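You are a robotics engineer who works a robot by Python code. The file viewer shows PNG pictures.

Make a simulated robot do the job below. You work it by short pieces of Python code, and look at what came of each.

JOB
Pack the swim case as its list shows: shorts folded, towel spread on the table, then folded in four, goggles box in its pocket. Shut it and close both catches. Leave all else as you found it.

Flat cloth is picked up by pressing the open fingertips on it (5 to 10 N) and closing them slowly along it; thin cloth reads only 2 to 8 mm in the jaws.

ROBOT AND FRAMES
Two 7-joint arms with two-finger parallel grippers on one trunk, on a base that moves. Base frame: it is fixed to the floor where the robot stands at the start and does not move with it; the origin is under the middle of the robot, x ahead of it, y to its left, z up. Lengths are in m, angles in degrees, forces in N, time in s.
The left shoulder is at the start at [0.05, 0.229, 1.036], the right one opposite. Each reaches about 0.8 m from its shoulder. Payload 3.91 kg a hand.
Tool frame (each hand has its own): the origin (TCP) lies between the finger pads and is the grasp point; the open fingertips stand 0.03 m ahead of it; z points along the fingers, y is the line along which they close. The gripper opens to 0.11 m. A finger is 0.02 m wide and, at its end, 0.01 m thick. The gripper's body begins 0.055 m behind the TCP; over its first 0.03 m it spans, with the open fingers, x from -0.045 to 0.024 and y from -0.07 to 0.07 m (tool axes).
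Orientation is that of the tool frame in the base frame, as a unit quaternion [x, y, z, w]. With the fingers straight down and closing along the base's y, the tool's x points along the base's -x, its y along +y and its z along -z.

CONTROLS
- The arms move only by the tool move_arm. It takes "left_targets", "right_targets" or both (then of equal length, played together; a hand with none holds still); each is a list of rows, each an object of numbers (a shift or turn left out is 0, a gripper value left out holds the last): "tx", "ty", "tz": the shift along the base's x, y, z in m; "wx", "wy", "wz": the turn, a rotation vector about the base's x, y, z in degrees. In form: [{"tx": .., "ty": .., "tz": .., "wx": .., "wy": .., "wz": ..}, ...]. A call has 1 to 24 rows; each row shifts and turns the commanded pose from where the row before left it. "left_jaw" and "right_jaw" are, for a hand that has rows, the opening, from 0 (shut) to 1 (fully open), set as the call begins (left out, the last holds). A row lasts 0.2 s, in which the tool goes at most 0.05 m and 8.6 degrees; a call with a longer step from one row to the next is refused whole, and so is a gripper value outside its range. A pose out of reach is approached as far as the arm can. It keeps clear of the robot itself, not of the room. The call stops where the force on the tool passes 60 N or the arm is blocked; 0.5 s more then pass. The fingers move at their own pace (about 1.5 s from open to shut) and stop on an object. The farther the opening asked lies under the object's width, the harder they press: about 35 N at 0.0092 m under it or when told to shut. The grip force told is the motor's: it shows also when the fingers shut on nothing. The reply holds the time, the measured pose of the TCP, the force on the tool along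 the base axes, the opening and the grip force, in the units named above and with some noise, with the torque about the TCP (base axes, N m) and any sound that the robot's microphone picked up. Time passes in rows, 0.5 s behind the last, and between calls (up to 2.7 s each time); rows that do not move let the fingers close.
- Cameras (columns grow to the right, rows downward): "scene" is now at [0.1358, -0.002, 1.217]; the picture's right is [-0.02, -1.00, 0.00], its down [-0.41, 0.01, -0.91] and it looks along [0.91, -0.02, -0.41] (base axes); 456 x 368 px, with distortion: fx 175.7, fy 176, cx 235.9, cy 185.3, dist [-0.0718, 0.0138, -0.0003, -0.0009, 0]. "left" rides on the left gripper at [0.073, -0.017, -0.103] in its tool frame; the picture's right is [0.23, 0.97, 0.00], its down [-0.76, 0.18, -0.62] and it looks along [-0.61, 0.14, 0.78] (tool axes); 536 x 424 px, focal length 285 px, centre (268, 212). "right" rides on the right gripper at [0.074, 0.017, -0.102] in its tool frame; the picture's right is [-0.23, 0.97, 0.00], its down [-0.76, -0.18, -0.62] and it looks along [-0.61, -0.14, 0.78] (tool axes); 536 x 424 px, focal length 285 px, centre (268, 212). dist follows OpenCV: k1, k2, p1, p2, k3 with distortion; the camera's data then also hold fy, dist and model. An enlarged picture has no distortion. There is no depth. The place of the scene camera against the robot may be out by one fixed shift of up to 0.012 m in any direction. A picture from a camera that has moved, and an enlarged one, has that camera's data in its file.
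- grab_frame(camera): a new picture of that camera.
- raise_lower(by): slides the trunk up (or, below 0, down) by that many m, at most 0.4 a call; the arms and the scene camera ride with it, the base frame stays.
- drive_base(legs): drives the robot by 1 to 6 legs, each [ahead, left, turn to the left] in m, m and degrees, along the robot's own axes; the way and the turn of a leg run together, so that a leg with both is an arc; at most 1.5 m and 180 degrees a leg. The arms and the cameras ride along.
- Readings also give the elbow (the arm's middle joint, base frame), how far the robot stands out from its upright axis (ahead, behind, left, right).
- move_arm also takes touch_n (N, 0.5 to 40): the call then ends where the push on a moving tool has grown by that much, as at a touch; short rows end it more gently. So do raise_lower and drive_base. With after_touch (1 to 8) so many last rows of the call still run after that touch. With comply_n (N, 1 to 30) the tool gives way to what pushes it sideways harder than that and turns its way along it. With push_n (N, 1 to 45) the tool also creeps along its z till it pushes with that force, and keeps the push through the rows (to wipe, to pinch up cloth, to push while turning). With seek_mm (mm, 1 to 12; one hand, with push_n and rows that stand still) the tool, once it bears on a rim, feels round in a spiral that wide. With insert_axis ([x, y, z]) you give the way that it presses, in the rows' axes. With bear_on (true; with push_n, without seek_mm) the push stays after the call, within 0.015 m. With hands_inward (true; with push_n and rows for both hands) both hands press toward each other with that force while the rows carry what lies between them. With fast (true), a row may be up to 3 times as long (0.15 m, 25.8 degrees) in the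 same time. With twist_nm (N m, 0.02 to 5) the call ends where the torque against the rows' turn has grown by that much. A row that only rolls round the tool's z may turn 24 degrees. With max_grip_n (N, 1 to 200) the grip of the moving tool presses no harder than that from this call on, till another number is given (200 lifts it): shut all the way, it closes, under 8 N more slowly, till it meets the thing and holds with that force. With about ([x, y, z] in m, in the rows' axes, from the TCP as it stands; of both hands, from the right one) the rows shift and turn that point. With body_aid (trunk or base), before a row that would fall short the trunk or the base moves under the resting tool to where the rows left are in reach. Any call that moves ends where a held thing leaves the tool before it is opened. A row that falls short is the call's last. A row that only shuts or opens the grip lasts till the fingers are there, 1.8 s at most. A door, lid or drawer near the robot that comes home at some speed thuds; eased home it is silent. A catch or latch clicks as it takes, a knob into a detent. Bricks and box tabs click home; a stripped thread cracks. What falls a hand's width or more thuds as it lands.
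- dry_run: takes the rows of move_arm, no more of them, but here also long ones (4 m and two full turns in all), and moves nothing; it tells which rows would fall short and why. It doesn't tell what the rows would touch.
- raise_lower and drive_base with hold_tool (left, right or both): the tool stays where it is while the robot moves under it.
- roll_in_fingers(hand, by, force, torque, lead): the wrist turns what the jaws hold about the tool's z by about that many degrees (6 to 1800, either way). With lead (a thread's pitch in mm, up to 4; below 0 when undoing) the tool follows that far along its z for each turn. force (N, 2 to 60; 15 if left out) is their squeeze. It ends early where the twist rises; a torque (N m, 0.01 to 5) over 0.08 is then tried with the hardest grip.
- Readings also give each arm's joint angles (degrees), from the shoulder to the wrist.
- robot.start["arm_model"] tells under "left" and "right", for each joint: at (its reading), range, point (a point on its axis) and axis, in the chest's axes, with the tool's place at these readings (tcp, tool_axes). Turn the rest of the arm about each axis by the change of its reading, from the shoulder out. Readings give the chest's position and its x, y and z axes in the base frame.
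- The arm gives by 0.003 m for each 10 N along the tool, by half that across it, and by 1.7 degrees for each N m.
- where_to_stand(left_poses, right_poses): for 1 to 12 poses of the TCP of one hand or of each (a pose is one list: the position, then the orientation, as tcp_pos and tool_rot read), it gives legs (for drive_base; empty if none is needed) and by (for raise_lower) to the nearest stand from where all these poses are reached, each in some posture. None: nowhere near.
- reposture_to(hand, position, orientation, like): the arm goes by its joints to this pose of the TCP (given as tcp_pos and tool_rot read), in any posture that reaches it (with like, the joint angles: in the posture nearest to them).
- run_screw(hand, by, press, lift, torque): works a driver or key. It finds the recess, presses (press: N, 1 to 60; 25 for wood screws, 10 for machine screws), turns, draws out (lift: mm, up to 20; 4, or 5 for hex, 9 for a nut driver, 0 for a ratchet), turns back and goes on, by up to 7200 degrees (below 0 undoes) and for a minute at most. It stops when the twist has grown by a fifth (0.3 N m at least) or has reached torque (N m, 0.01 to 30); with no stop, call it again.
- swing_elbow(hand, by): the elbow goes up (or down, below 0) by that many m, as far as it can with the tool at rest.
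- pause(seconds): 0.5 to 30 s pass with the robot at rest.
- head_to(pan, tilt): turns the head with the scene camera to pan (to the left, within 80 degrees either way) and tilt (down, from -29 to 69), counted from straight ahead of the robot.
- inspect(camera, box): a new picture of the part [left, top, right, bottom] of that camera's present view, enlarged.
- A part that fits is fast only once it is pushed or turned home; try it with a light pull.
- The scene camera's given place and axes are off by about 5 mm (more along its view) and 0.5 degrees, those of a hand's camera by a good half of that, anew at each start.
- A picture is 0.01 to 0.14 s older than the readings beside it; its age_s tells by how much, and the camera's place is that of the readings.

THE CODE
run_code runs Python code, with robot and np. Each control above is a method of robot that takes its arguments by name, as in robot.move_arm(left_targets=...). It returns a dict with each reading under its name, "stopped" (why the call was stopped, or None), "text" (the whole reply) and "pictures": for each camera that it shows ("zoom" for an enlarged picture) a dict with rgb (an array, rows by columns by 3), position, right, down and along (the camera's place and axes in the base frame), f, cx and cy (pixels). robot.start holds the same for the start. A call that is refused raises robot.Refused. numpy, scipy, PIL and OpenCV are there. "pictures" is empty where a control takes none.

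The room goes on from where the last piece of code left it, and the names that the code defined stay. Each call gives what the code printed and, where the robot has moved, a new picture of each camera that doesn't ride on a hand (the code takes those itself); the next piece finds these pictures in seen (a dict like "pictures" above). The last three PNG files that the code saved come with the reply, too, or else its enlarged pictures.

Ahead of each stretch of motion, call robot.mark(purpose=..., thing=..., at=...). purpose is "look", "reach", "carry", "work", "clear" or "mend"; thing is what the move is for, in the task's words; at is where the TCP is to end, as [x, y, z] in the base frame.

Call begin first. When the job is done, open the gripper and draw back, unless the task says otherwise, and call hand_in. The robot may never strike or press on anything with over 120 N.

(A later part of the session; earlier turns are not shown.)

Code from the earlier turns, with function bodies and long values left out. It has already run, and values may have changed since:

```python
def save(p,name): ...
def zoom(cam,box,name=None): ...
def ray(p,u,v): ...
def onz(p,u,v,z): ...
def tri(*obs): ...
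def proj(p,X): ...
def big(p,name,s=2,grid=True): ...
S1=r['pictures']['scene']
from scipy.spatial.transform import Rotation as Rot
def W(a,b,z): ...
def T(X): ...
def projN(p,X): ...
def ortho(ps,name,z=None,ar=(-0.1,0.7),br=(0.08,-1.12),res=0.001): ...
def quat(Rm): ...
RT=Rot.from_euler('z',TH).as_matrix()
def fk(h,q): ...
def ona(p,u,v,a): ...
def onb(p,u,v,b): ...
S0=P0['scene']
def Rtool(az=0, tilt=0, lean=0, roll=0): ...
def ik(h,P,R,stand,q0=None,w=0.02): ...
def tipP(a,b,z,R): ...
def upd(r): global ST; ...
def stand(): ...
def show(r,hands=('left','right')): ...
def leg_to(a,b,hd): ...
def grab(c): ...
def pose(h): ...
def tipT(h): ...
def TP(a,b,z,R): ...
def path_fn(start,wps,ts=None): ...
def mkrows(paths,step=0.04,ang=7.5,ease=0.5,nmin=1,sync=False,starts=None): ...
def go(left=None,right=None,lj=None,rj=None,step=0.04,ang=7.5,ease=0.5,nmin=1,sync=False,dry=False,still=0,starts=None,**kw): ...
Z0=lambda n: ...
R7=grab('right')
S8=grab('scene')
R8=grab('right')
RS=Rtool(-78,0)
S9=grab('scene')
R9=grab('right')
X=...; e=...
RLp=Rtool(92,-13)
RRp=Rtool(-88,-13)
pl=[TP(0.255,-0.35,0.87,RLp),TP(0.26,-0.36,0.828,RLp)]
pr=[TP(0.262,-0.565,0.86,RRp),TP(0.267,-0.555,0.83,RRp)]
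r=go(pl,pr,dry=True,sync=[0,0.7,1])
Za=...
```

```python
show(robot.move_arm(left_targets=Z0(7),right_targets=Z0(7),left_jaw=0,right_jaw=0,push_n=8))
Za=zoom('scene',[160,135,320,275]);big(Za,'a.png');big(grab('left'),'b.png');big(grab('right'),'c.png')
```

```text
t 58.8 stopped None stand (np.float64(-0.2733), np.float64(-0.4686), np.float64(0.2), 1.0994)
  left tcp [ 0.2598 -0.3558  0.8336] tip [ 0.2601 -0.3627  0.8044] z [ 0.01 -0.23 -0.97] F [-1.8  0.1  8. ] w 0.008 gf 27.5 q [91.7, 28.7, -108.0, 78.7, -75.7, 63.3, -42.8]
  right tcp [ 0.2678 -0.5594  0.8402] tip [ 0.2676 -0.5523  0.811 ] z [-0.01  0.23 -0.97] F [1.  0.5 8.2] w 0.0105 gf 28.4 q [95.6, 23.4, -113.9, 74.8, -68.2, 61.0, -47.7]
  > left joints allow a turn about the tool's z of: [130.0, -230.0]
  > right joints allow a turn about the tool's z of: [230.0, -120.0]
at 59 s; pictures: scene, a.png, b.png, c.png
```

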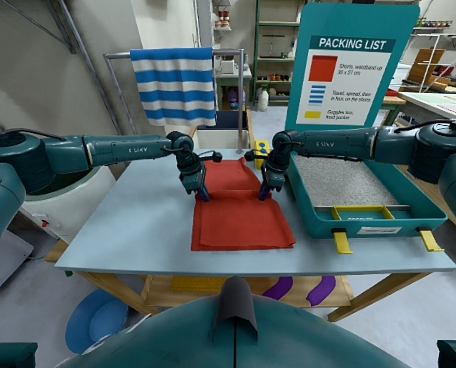

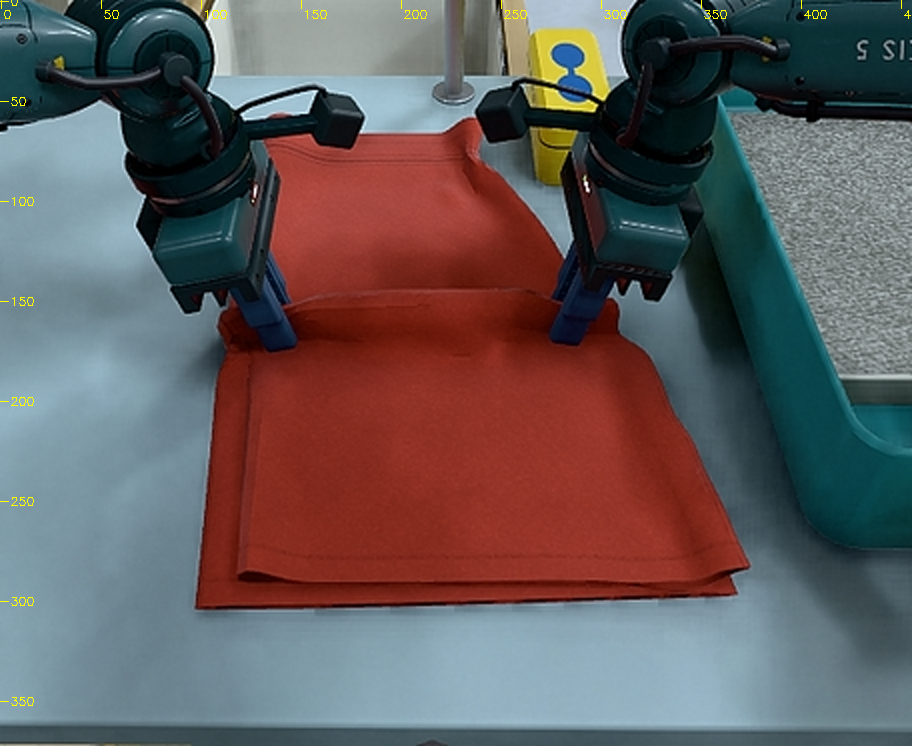

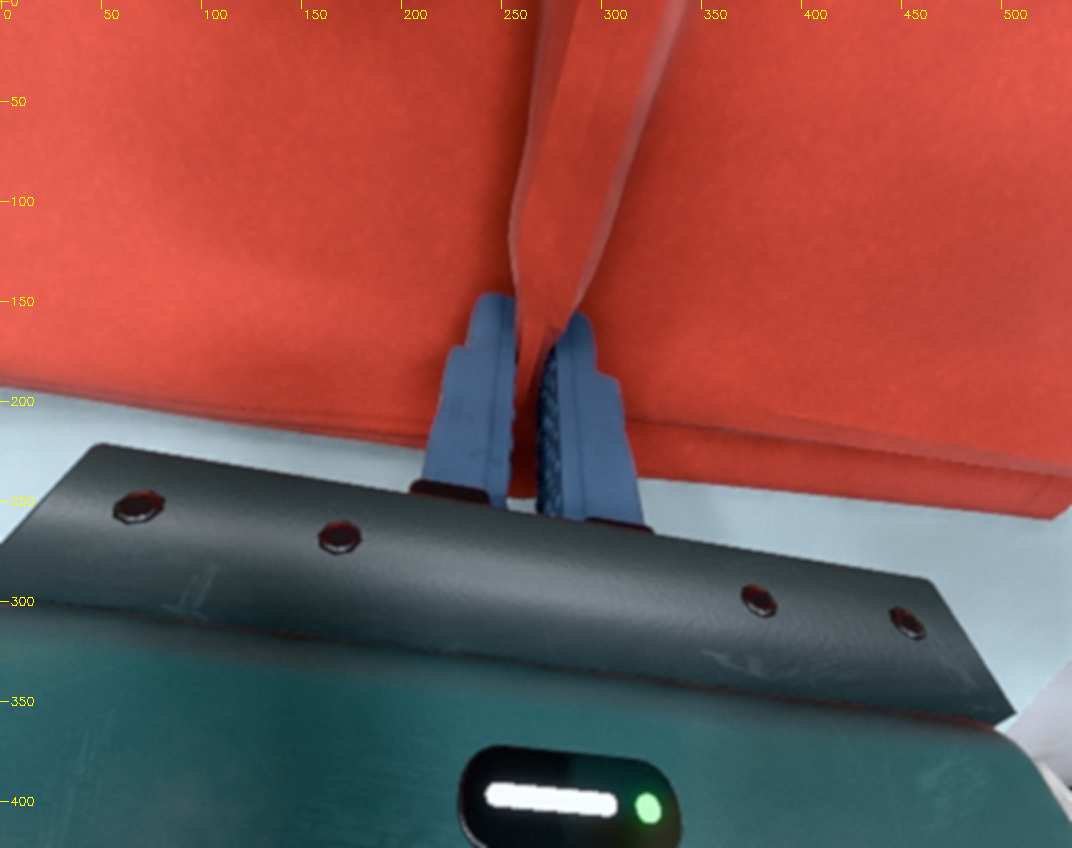

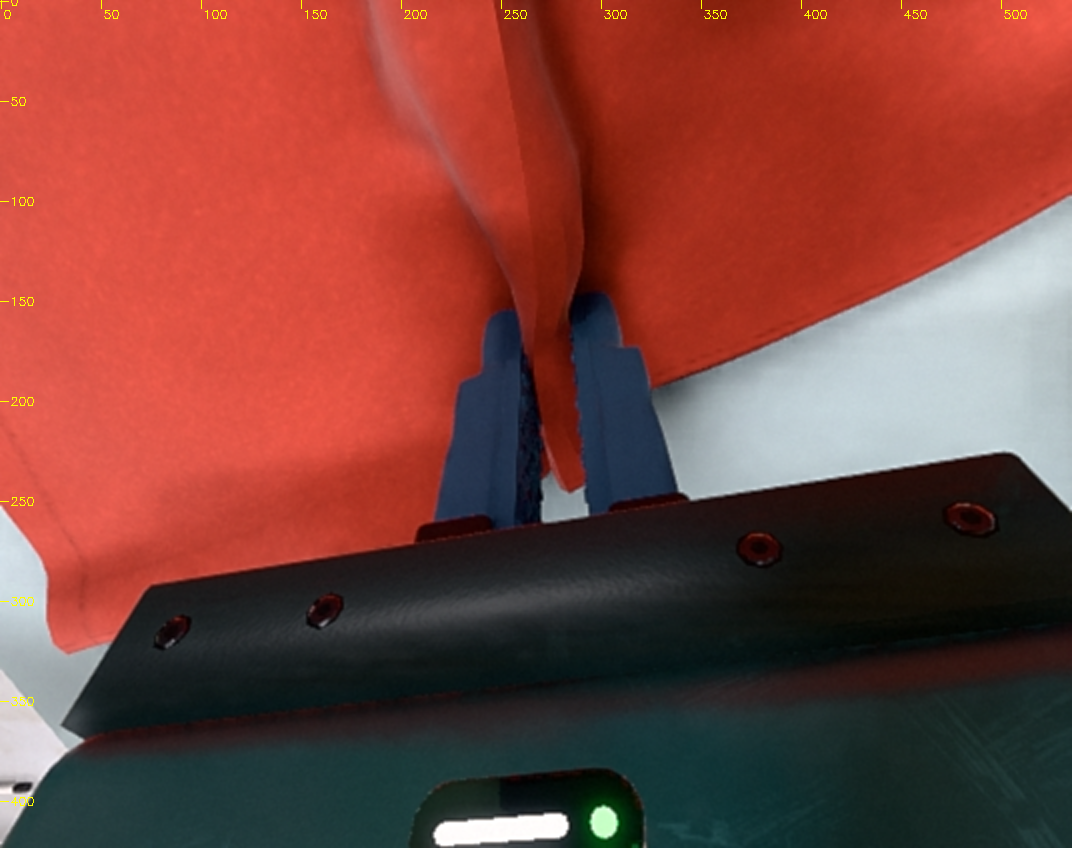

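```python
print('bin',T(onz(S1,441,148,0)),'other table leg',T(onz(S0,414,257,0)),T(onz(S1,412,140,0)))
def fwd(t,R): return RT@Rot.from_euler('y',-t,degrees=True).as_matrix()@RT.T@R
robot.mark(purpose='carry',thing='shorts',at=list(W(0.26,-0.75,0.86)))
go([TP(0.262,-0.361,0.93,fwd(5,Rtool(91,-13)))],[TP(0.266,-0.554,0.935,fwd(5,Rtool(-89,-13)))],lj=0,rj=0,max_grip_n=45,step=0.03)
Za=zoom('scene',[160,100,320,275]);big(Za,'a.png');big(grab('left'),'b.png');big(grab('right'),'c.png')
```

```text
bin [ 0.1094 -2.3677  0.    ] other table leg [ 0.2489 -2.1549  0.    ] [ 0.2508 -2.1436  0.    ]
t 60.5 stopped None stand (np.float64(-0.2733), np.float64(-0.4686), np.float64(0.2), 1.099)
  left tcp [ 0.2599 -0.3541  0.9545] tip [ 0.2626 -0.3607  0.9254] z [ 0.09 -0.22 -0.97] F [ 0.  -1.3 -1. ] w 0.0073 gf 26.0 q [103.4, 32.2, -102.8, 85.2, -73.9, 72.4, -39.2]
  right tcp [ 0.2631 -0.5617  0.9583] tip [ 0.2655 -0.555   0.9291] z [ 0.08  0.22 -0.97] F [ 0.2  1.7 -0.8] w 0.0095 gf 25.0 q [108.3, 27.5, -109.7, 82.9, -67.8, 68.6, -41.1]
  > left joints allow a turn about the tool's z of: [130.0, -230.0]
  > right joints allow a turn about the tool's z of: [230.0, -130.0]
at 61 s; pictures: scene, a.png, b.png, c.png
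```

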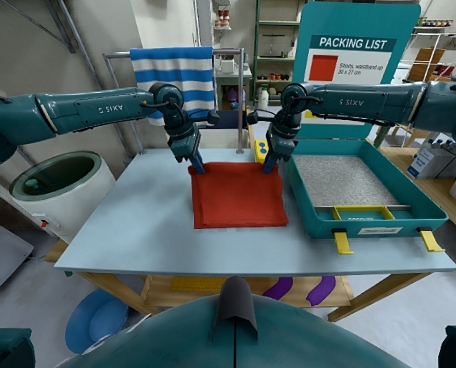

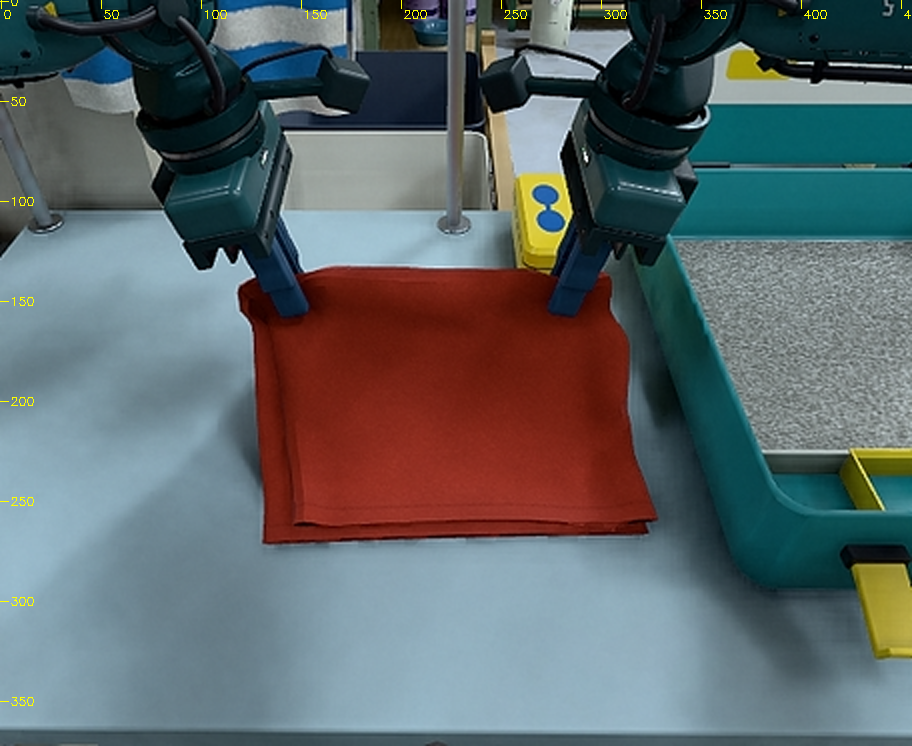

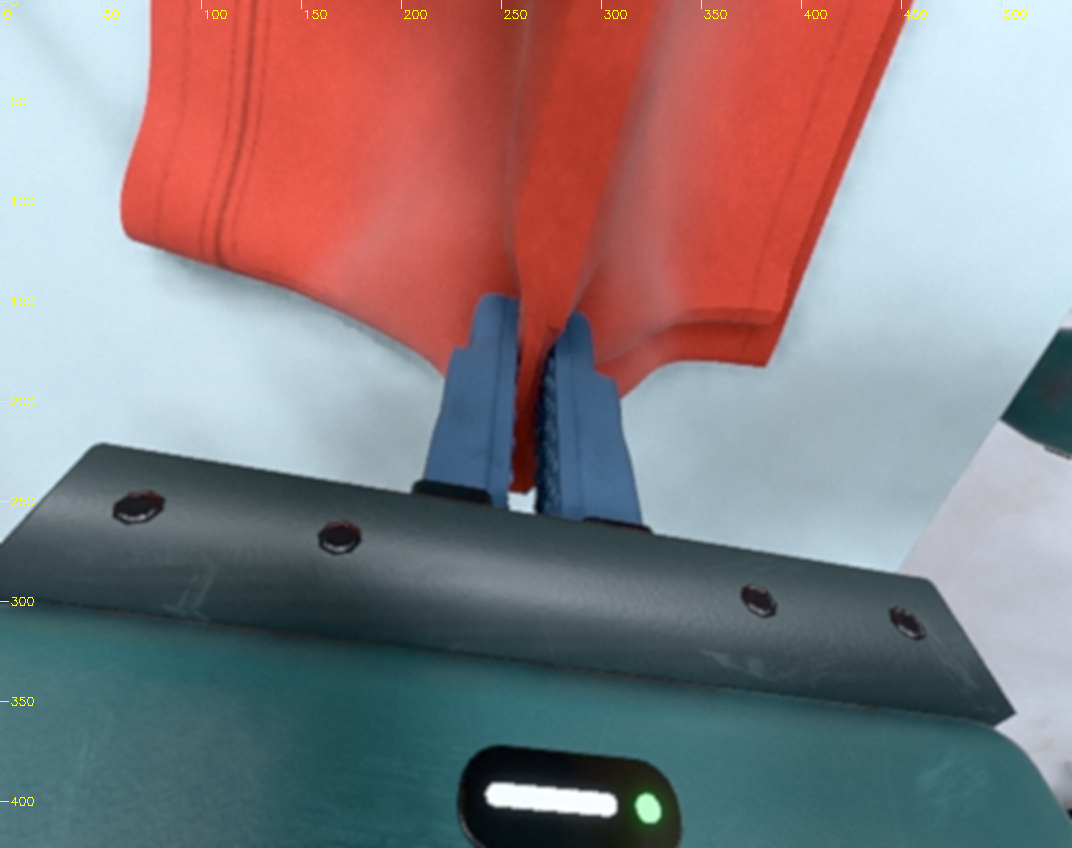

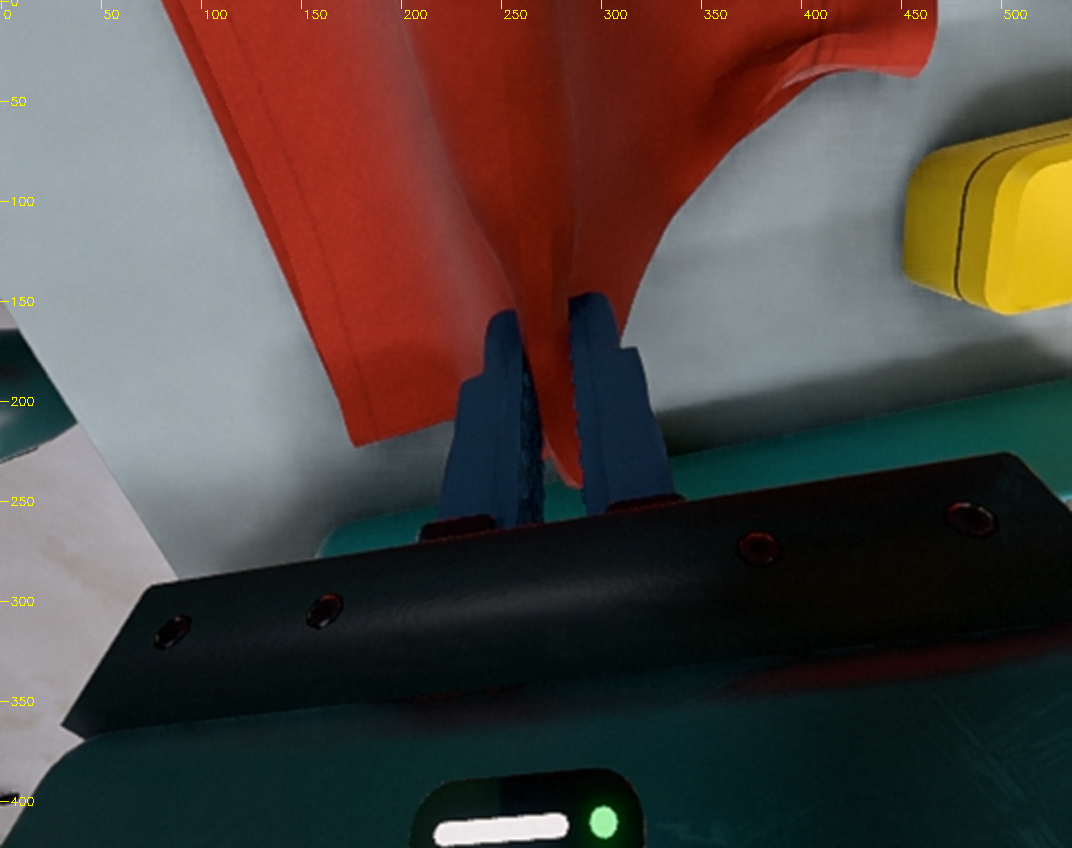

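```python
RLc=Rtool(90,-13);RRc=Rtool(-90,-13)
pl=[TP(0.27,-0.361,1.04,fwd(15,RLc)),TP(0.35,-0.361,1.15,fwd(32,RLc))];pr=[TP(0.271,-0.554,1.045,fwd(15,RRc)),TP(0.35,-0.554,1.155,fwd(32,RRc))]
r=go(pl,pr,dry=True,sync=True)
if 'every row' in r['text']:
    go(pl,pr,sync=True,step=0.03)
    lg=leg_to(-0.272,-0.848,0);print(lg)
    show(robot.drive_base(legs=[lg]))
    Za=zoom('scene',[150,40,330,280]);big(Za,'a.png');big(grab('left'),'b.png');big(grab('right'),'c.png')
```

```text
dry 8 every row is in reach
t 63.1 stopped None stand (np.float64(-0.2733), np.float64(-0.4686), np.float64(0.2), 1.0994)
  left tcp [ 0.3348 -0.354   1.1742] tip [ 0.3502 -0.3606  1.1493] z [ 0.51 -0.22 -0.83] F [-0.7 -0.1 -1. ] w 0.0073 gf 25.4 q [119.8, 26.1, -95.4, 69.7, -79.9, 74.8, -48.6]
  right tcp [ 0.3349 -0.5606  1.1802] tip [ 0.3503 -0.554   1.1553] z [ 0.51  0.22 -0.83] F [-0.3  1.  -0.9] w 0.0095 gf 25.7 q [124.6, 22.3, -103.0, 68.0, -73.8, 71.2, -47.0]
  > left joints allow a turn about the tool's z of: [120.0, -240.0]
  > right joints allow a turn about the tool's z of: [230.0, -120.0]
[0.0006478187758787279, -0.3793588214269296, -0.2000000000000003]
t 67.2 stopped None stand (np.float64(-0.2725), np.float64(-0.851), np.float64(-0.2), 1.0995)
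  left tcp [ 0.3377 -0.7371  1.1749] tip [ 0.3532 -0.7437  1.1501] z [ 0.52 -0.22 -0.83] F [ 0.1  0.2 -1. ] w 0.0073 gf 24.9 q [119.8, 26.3, -95.5, 70.1, -80.2, 74.5, -48.3]
  right tcp [ 0.3364 -0.9438  1.1797] tip [ 0.3518 -0.9373  1.1548] z [ 0.51  0.22 -0.83] F [ 0.1  0.9 -0.9] w 0.0095 gf 25.5 q [124.5, 22.3, -103.0, 68.1, -73.8, 71.2, -46.9]
at 68 s; pictures: scene, a.png, b.png, c.png
```

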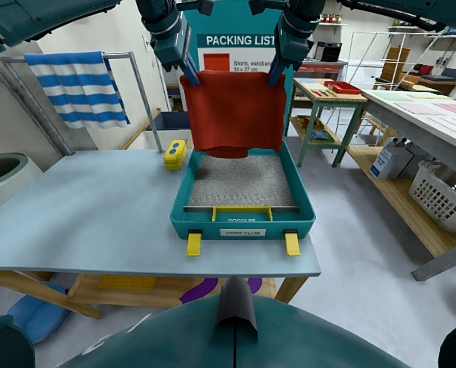

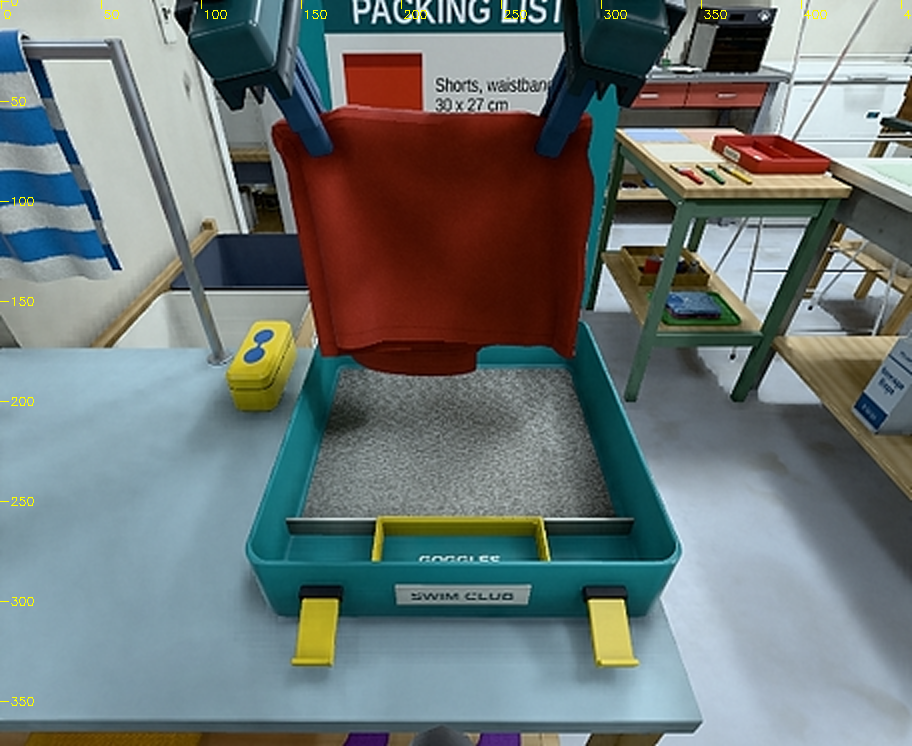

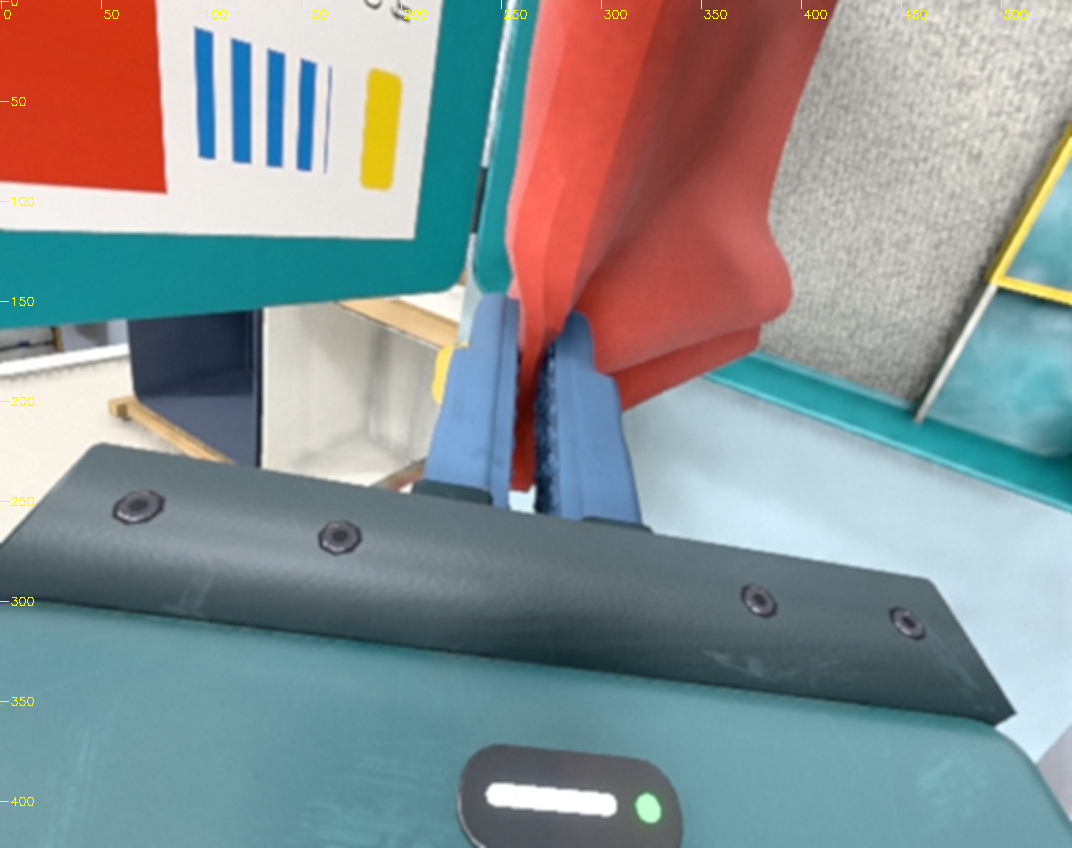

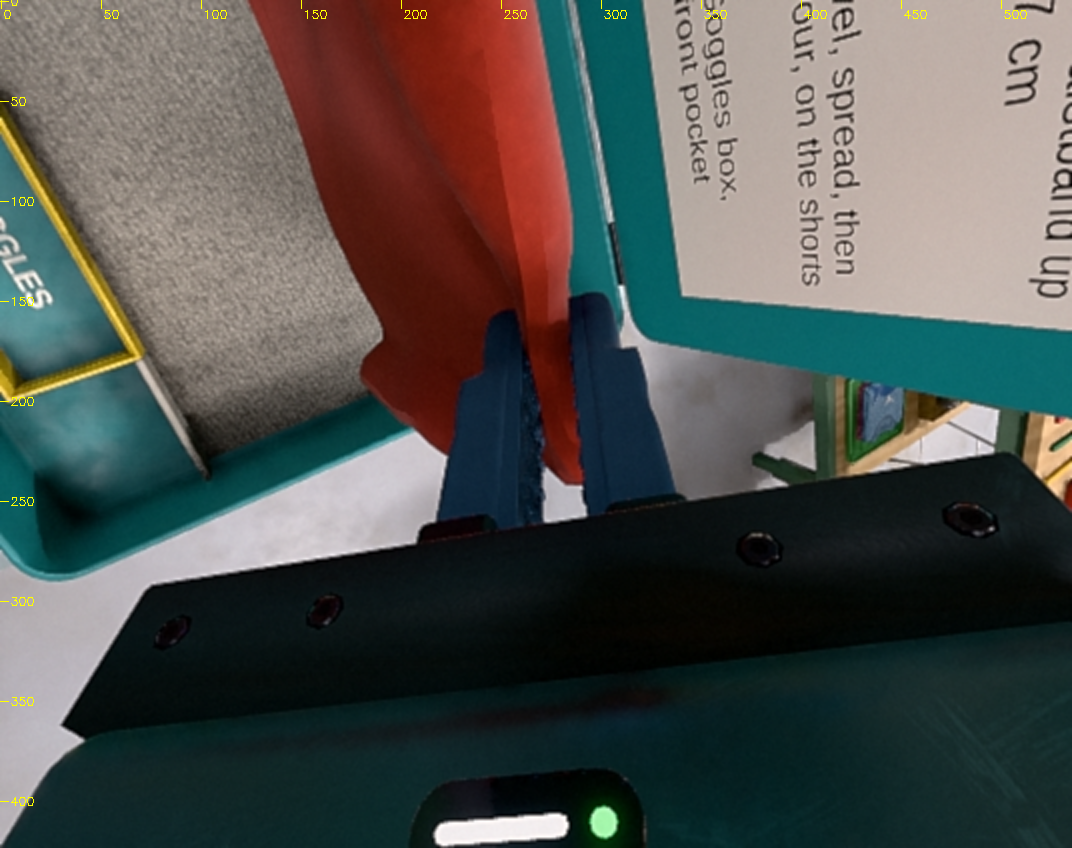

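```python
print('waist bottom',ona(Za,210,187,0.38),ona(Za,176,176,0.38),ona(Za,238,185,0.38),'hems',ona(Za,161,177,0.36),ona(Za,287,178,0.36))
print('case',T(onz(Za,169,185,0.807)),T(onz(Za,287,185,0.807)),T(onz(Za,152,258,0.807)),T(onz(Za,308,258,0.807)),'rim',T(onz(Za,124,272,0.887)),T(onz(Za,340,272,0.887)),T(onz(Za,230,281,0.887)))
bm=-0.842;hw=0.0968
def both(a,z,t,ln=13,bm_=None,hw_=None):
    b=bm if bm_ is None else bm_;w=hw if hw_ is None else hw_
    return TP(a,b+w,z,fwd(t,Rtool(90,-ln))),TP(a,b-w,z+0.005,fwd(t,Rtool(-90,-ln)))
wp=[both(0.45,1.12,44),both(0.492,1.055,48),both(0.45,0.995,44,12),both(0.37,0.915,35,10),both(0.283,0.845,22,7)]
go([w[0] for w in wp],[w[1] for w in wp],dry=True)
```

```text
waist bottom [ 0.38   -0.8245  0.903 ] [ 0.38   -0.7459  0.9333] [ 0.38   -0.8919  0.9088] hems [ 0.36   -0.7158  0.9426] [ 0.36   -1.0002  0.9403]
case [ 0.5378 -0.6888  0.807 ] [ 0.5384 -1.0567  0.807 ] [ 0.2376 -0.6957  0.807 ] [ 0.2382 -1.0475  0.807 ] rim [ 0.1353 -0.6813  0.887 ] [ 0.1359 -1.0601  0.887 ] [ 0.1165 -0.8668  0.887 ]
dry 16 every row is in reach
at 68 s; pictures: scene
```

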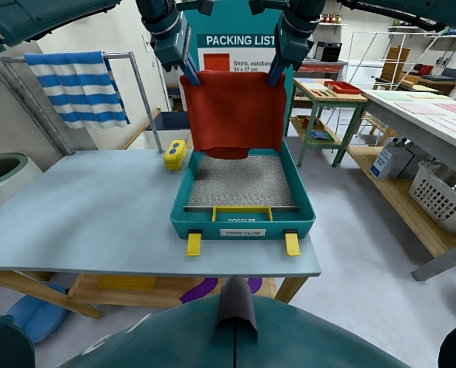

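```python
bm=-0.852
wp=[both(0.45,1.13,44),both(0.488,1.064,48)]
go([w[0] for w in wp],[w[1] for w in wp],step=0.025)
big(grab('left'),'b.png')
wp=[both(0.468,1.035,47),both(0.43,0.99,43,12)]
go([w[0] for w in wp],[w[1] for w in wp],step=0.02)
Za=zoom('scene',[160,90,320,250]);big(Za,'a.png');big(grab('right'),'c.png')
```

```text
t 70.7 stopped None stand (np.float64(-0.2724), np.float64(-0.8513), np.float64(-0.2), 1.0996)
  left tcp [ 0.4667 -0.7487  1.0824] tip [ 0.4884 -0.7554  1.0628] z [ 0.72 -0.23 -0.65] F [ 0.1  0.4 -0.4] w 0.0073 gf 24.9 q [104.6, 16.1, -98.4, 50.6, -93.3, 48.9, -56.4]
  right tcp [ 0.4663 -0.9551  1.088 ] tip [ 0.488  -0.9483  1.0684] z [ 0.72  0.23 -0.65] F [ 0.   0.6 -0.8] w 0.0098 gf 25.7 q [108.1, 15.7, -105.6, 50.6, -86.6, 46.3, -56.4]
  > left joints allow a turn about the tool's z of: [110.0, -230.0]
  > right joints allow a turn about the tool's z of: [230.0, -110.0]
t 73.0 stopped None stand (np.float64(-0.2724), np.float64(-0.8513), np.float64(-0.2), 1.0995)
  left tcp [ 0.4094 -0.7487  1.0118] tip [ 0.4294 -0.755   0.9904] z [ 0.67 -0.21 -0.71] F [0.1 0.2 0.1] w 0.0073 gf 25.1 q [104.6, 24.9, -105.7, 72.8, -101.1, 47.4, -37.6]
  right tcp [ 0.4103 -0.9555  1.0174] tip [ 0.4303 -0.9493  0.9959] z [ 0.67  0.21 -0.72] F [ 0.1  1.  -0.3] w 0.0095 gf 25.7 q [110.0, 23.3, -114.1, 72.4, -94.4, 43.2, -37.6]
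  > left joints allow a turn about the tool's z of: [130.0, -220.0]
  > right joints allow a turn about the tool's z of: [210.0, -130.0]
at 74 s; pictures: scene, b.png, a.png, c.png
```

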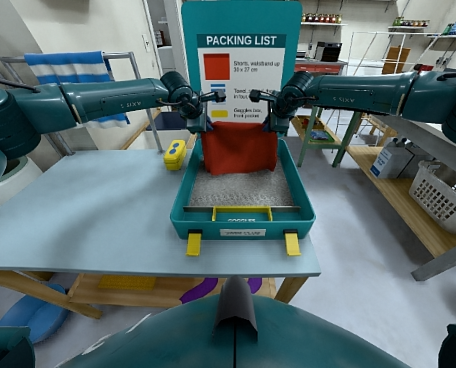

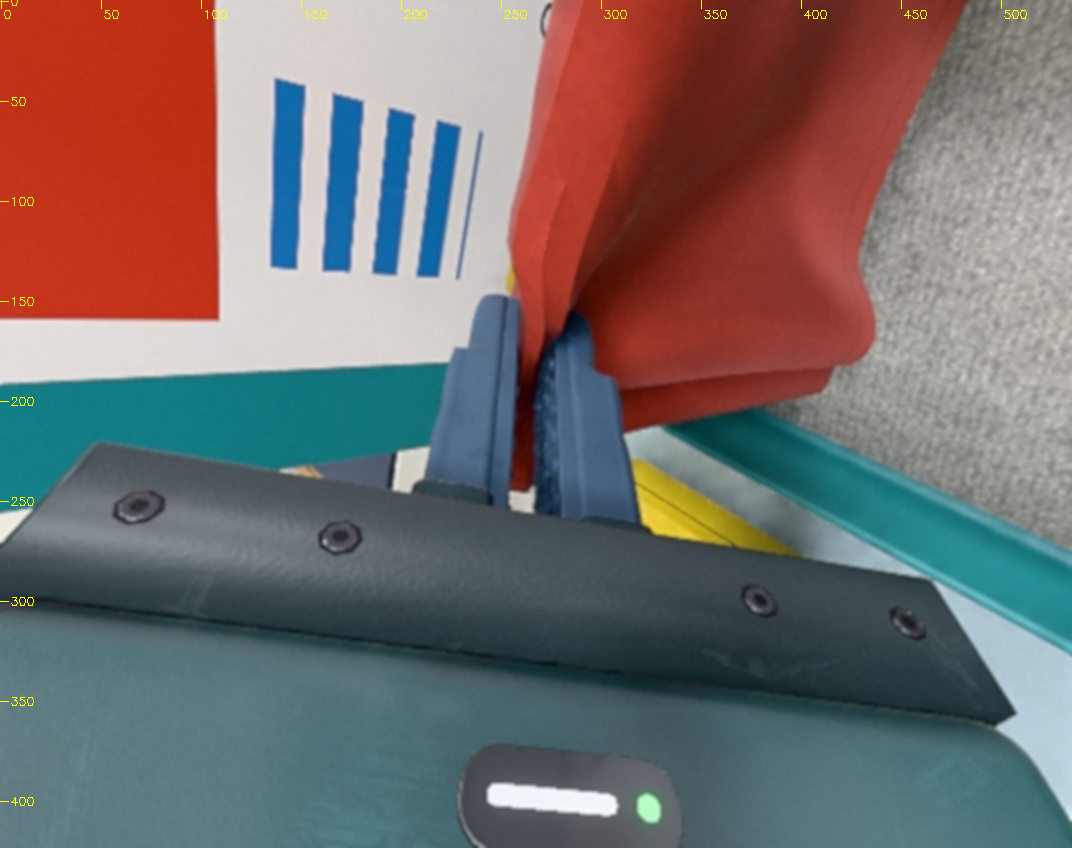

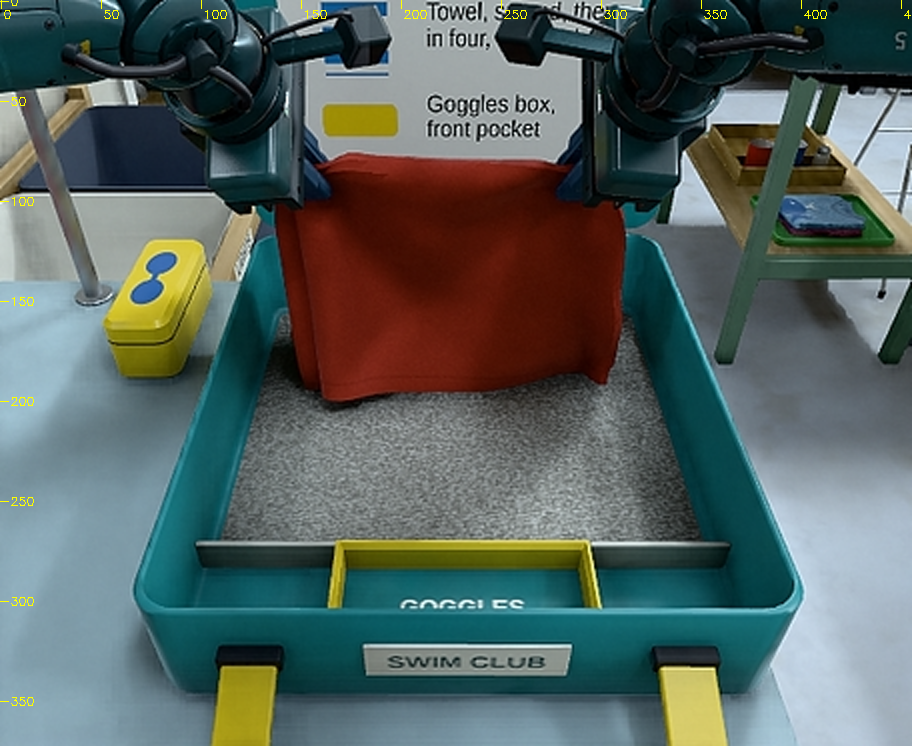

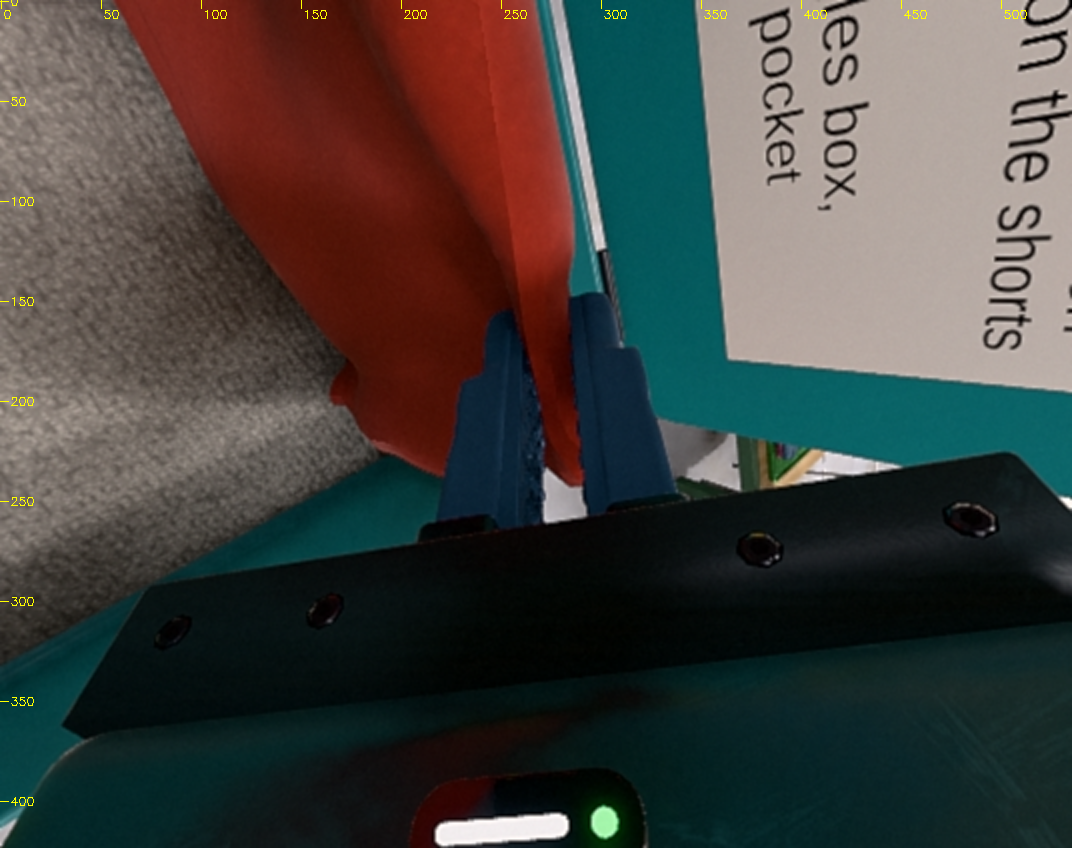

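```python
wp=[both(0.385,0.968,38,11),both(0.335,0.925,31,9),both(0.298,0.88,25,8)]
go([w[0] for w in wp],[w[1] for w in wp],step=0.02,ease=0.3)
Za=zoom('scene',[160,110,320,250]);big(Za,'a.png');big(grab('left'),'b.png');big(grab('right'),'c.png')
```

```text
t 76.5 stopped None stand (np.float64(-0.2724), np.float64(-0.8513), np.float64(-0.2), 1.0999)
  left tcp [ 0.2849 -0.751   0.9072] tip [ 0.2974 -0.755   0.8802] z [ 0.42 -0.13 -0.9 ] F [ 0.1 -0.1  0. ] w 0.007 gf 23.8 q [102.5, 30.6, -111.0, 95.1, -101.2, 57.0, -22.2]
  right tcp [ 0.285  -0.9531  0.9112] tip [ 0.2976 -0.9489  0.8843] z [ 0.42  0.14 -0.9 ] F [0.2 0.8 0. ] w 0.0095 gf 25.1 q [109.6, 28.4, -120.1, 95.6, -96.0, 50.7, -20.8]
  > left joints allow a turn about the tool's z of: [150.0, -200.0]
  > right joints allow a turn about the tool's z of: [190.0, -150.0]
at 76 s; pictures: scene, a.png, b.png, c.png
```

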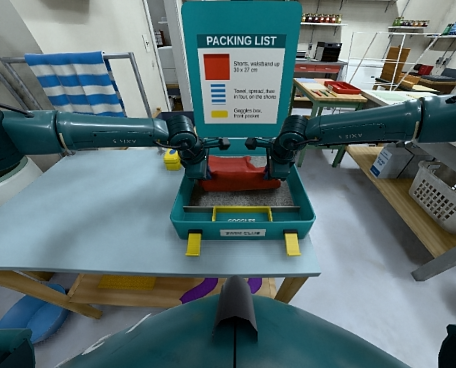

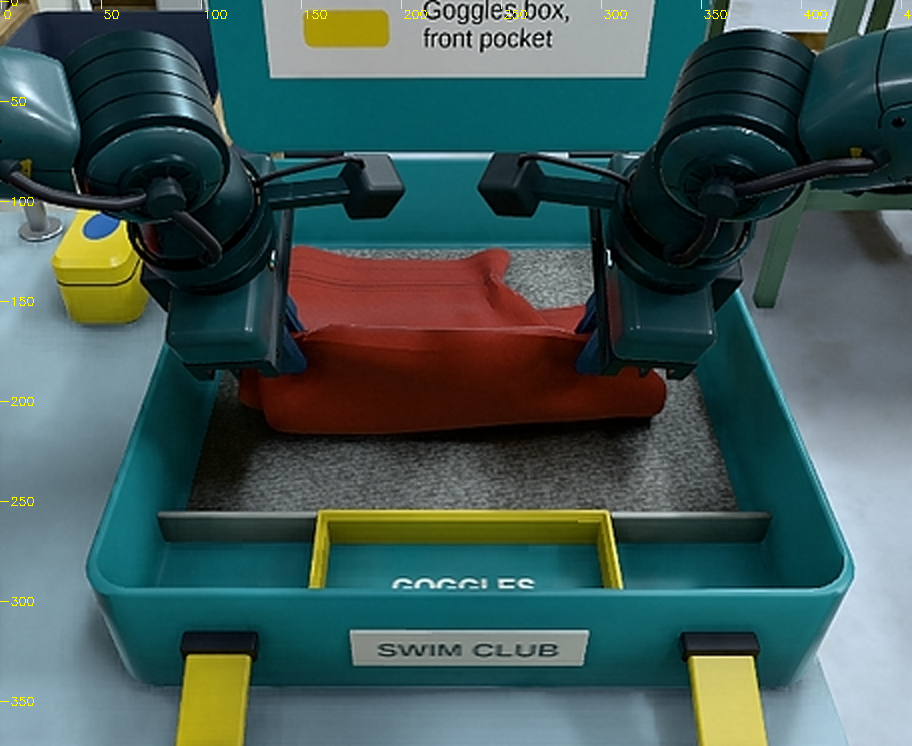

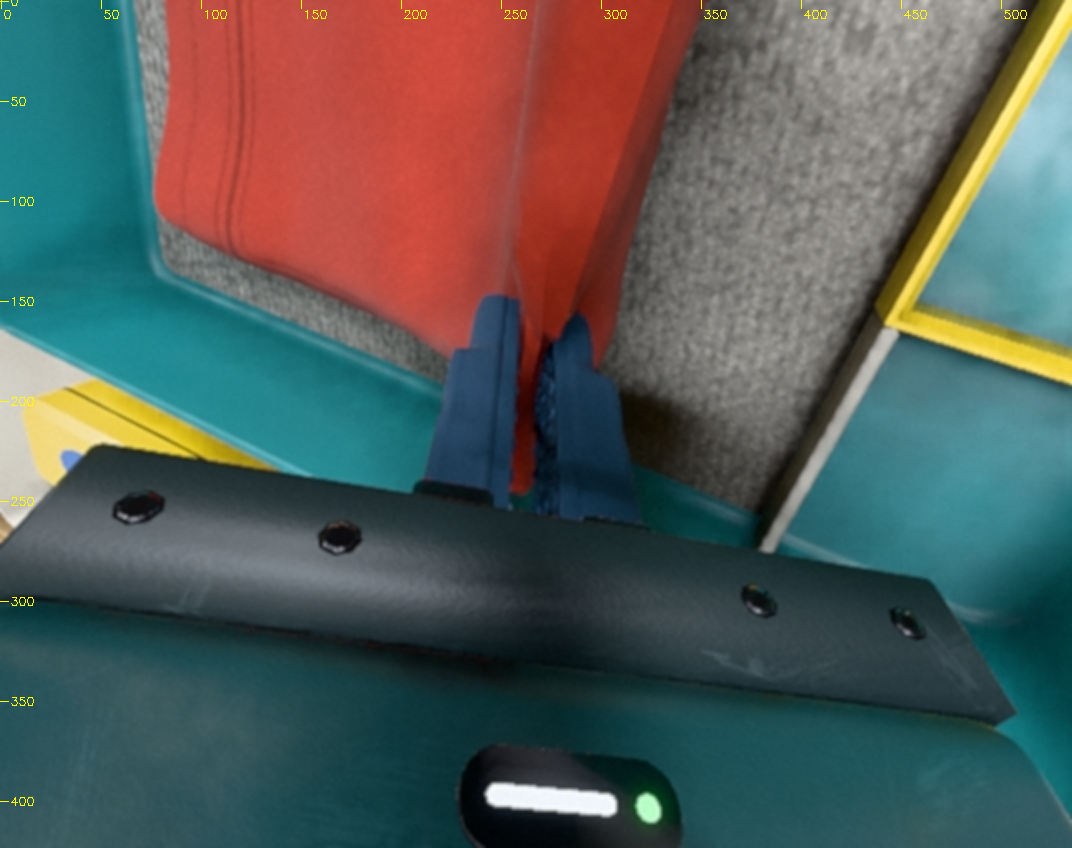

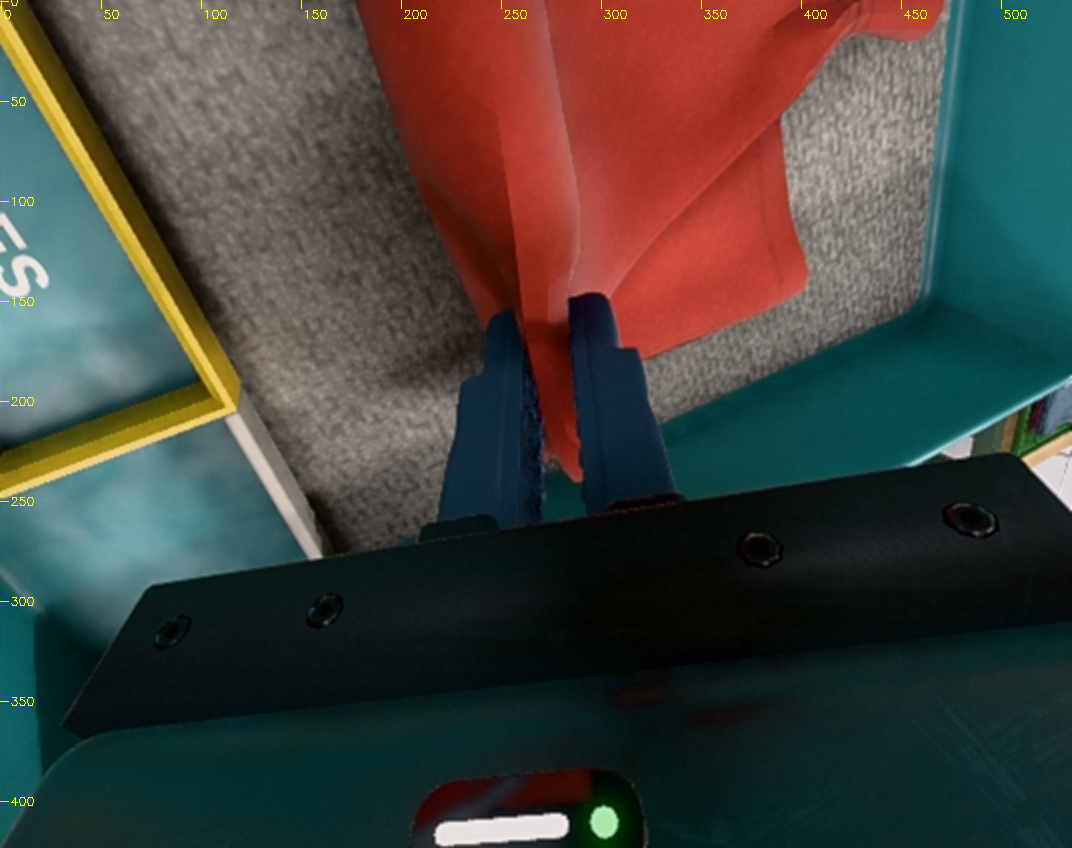

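```python
w=both(0.272,0.843,25,8)
go([w[0]],[w[1]],step=0.02,ease=0.5)
robot.mark(purpose='clear',thing='shorts',at=list(W(0.2,-0.72,1.0)))
go([w[0]],[w[1]],lj=0.04,rj=0.04,still=2)
wp=[both(0.243,0.90,24,8),both(0.21,1.0,12,5,hw_=0.15)]
go([w[0] for w in wp],[w[1] for w in wp],step=0.03)
S10=grab('scene');Za=zoom('scene',[165,125,320,250]);big(Za,'a.png');ortho([S10,Za],'b.png',z=0.82,br=(-0.6,-1.15),ar=(0.05,0.62),res=0.0007)
L10=grab('left');R10=grab('right');big(R10,'c.png')
```

```text
t 77.6 stopped None stand (np.float64(-0.2724), np.float64(-0.8513), np.float64(-0.2), 1.0999)
  left tcp [ 0.2602 -0.7509  0.8704] tip [ 0.2729 -0.7551  0.8435] z [ 0.42 -0.14 -0.9 ] F [ 0.4 -0.2  0.4] w 0.007 gf 24.1 q [99.5, 32.2, -113.1, 100.7, -108.6, 54.9, -14.6]
  right tcp [ 0.2592 -0.9527  0.8749] tip [ 0.2718 -0.9485  0.848 ] z [ 0.42  0.14 -0.9 ] F [0.  0.5 0.2] w 0.0095 gf 25.3 q [107.2, 29.3, -122.5, 101.3, -104.4, 48.6, -12.2]
  > left joints allow a turn about the tool's z of: [160.0, -230.0]
  > right joints allow a turn about the tool's z of: [190.0, -160.0]
t 78.3 stopped None stand (np.float64(-0.2724), np.float64(-0.8513), np.float64(-0.2), 1.0999)
  left tcp [ 0.2594 -0.7509  0.8701] tip [ 0.272  -0.7551  0.8432] z [ 0.42 -0.14 -0.9 ] F [-0.3  0.3  0.3] w 0.0399 gf 0.0 q [99.5, 32.3, -113.1, 100.9, -108.7, 54.9, -14.5]
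  right tcp [ 0.2594 -0.9529  0.875 ] tip [ 0.2718 -0.9488  0.848 ] z [ 0.41  0.14 -0.9 ] F [0.  0.1 0.2] w 0.0406 gf 0.1 q [107.1, 29.3, -122.3, 100.9, -103.4, 48.8, -13.1]
  > left joints allow a turn about the tool's z of: [160.0, -230.0]
  > right joints allow a turn about the tool's z of: [190.0, -160.0]
t 80.6 stopped None stand (np.float64(-0.2724), np.float64(-0.8513), np.float64(-0.2), 1.0989)
  left tcp [ 0.2032 -0.6987  1.0288] tip [ 0.2094 -0.7014  0.9996] z [ 0.21 -0.09 -0.97] F [0.  0.1 0.5] w 0.0399 gf 0.0 q [117.0, 41.5, -103.3, 103.7, -77.2, 79.8, -30.3]
  right tcp [ 0.2037 -1.005   1.035 ] tip [ 0.2101 -1.0025  1.0058] z [ 0.21  0.08 -0.97] F [ 0.2 -0.   0.2] w 0.0406 gf 0.0 q [125.1, 39.6, -112.8, 103.6, -72.2, 74.6, -31.2]
  > left joints allow a turn about the tool's z of: [140.0, -220.0]
  > right joints allow a turn about the tool's z of: [220.0, -140.0]
at 81 s; pictures: scene, a.png, b.png, c.png
```

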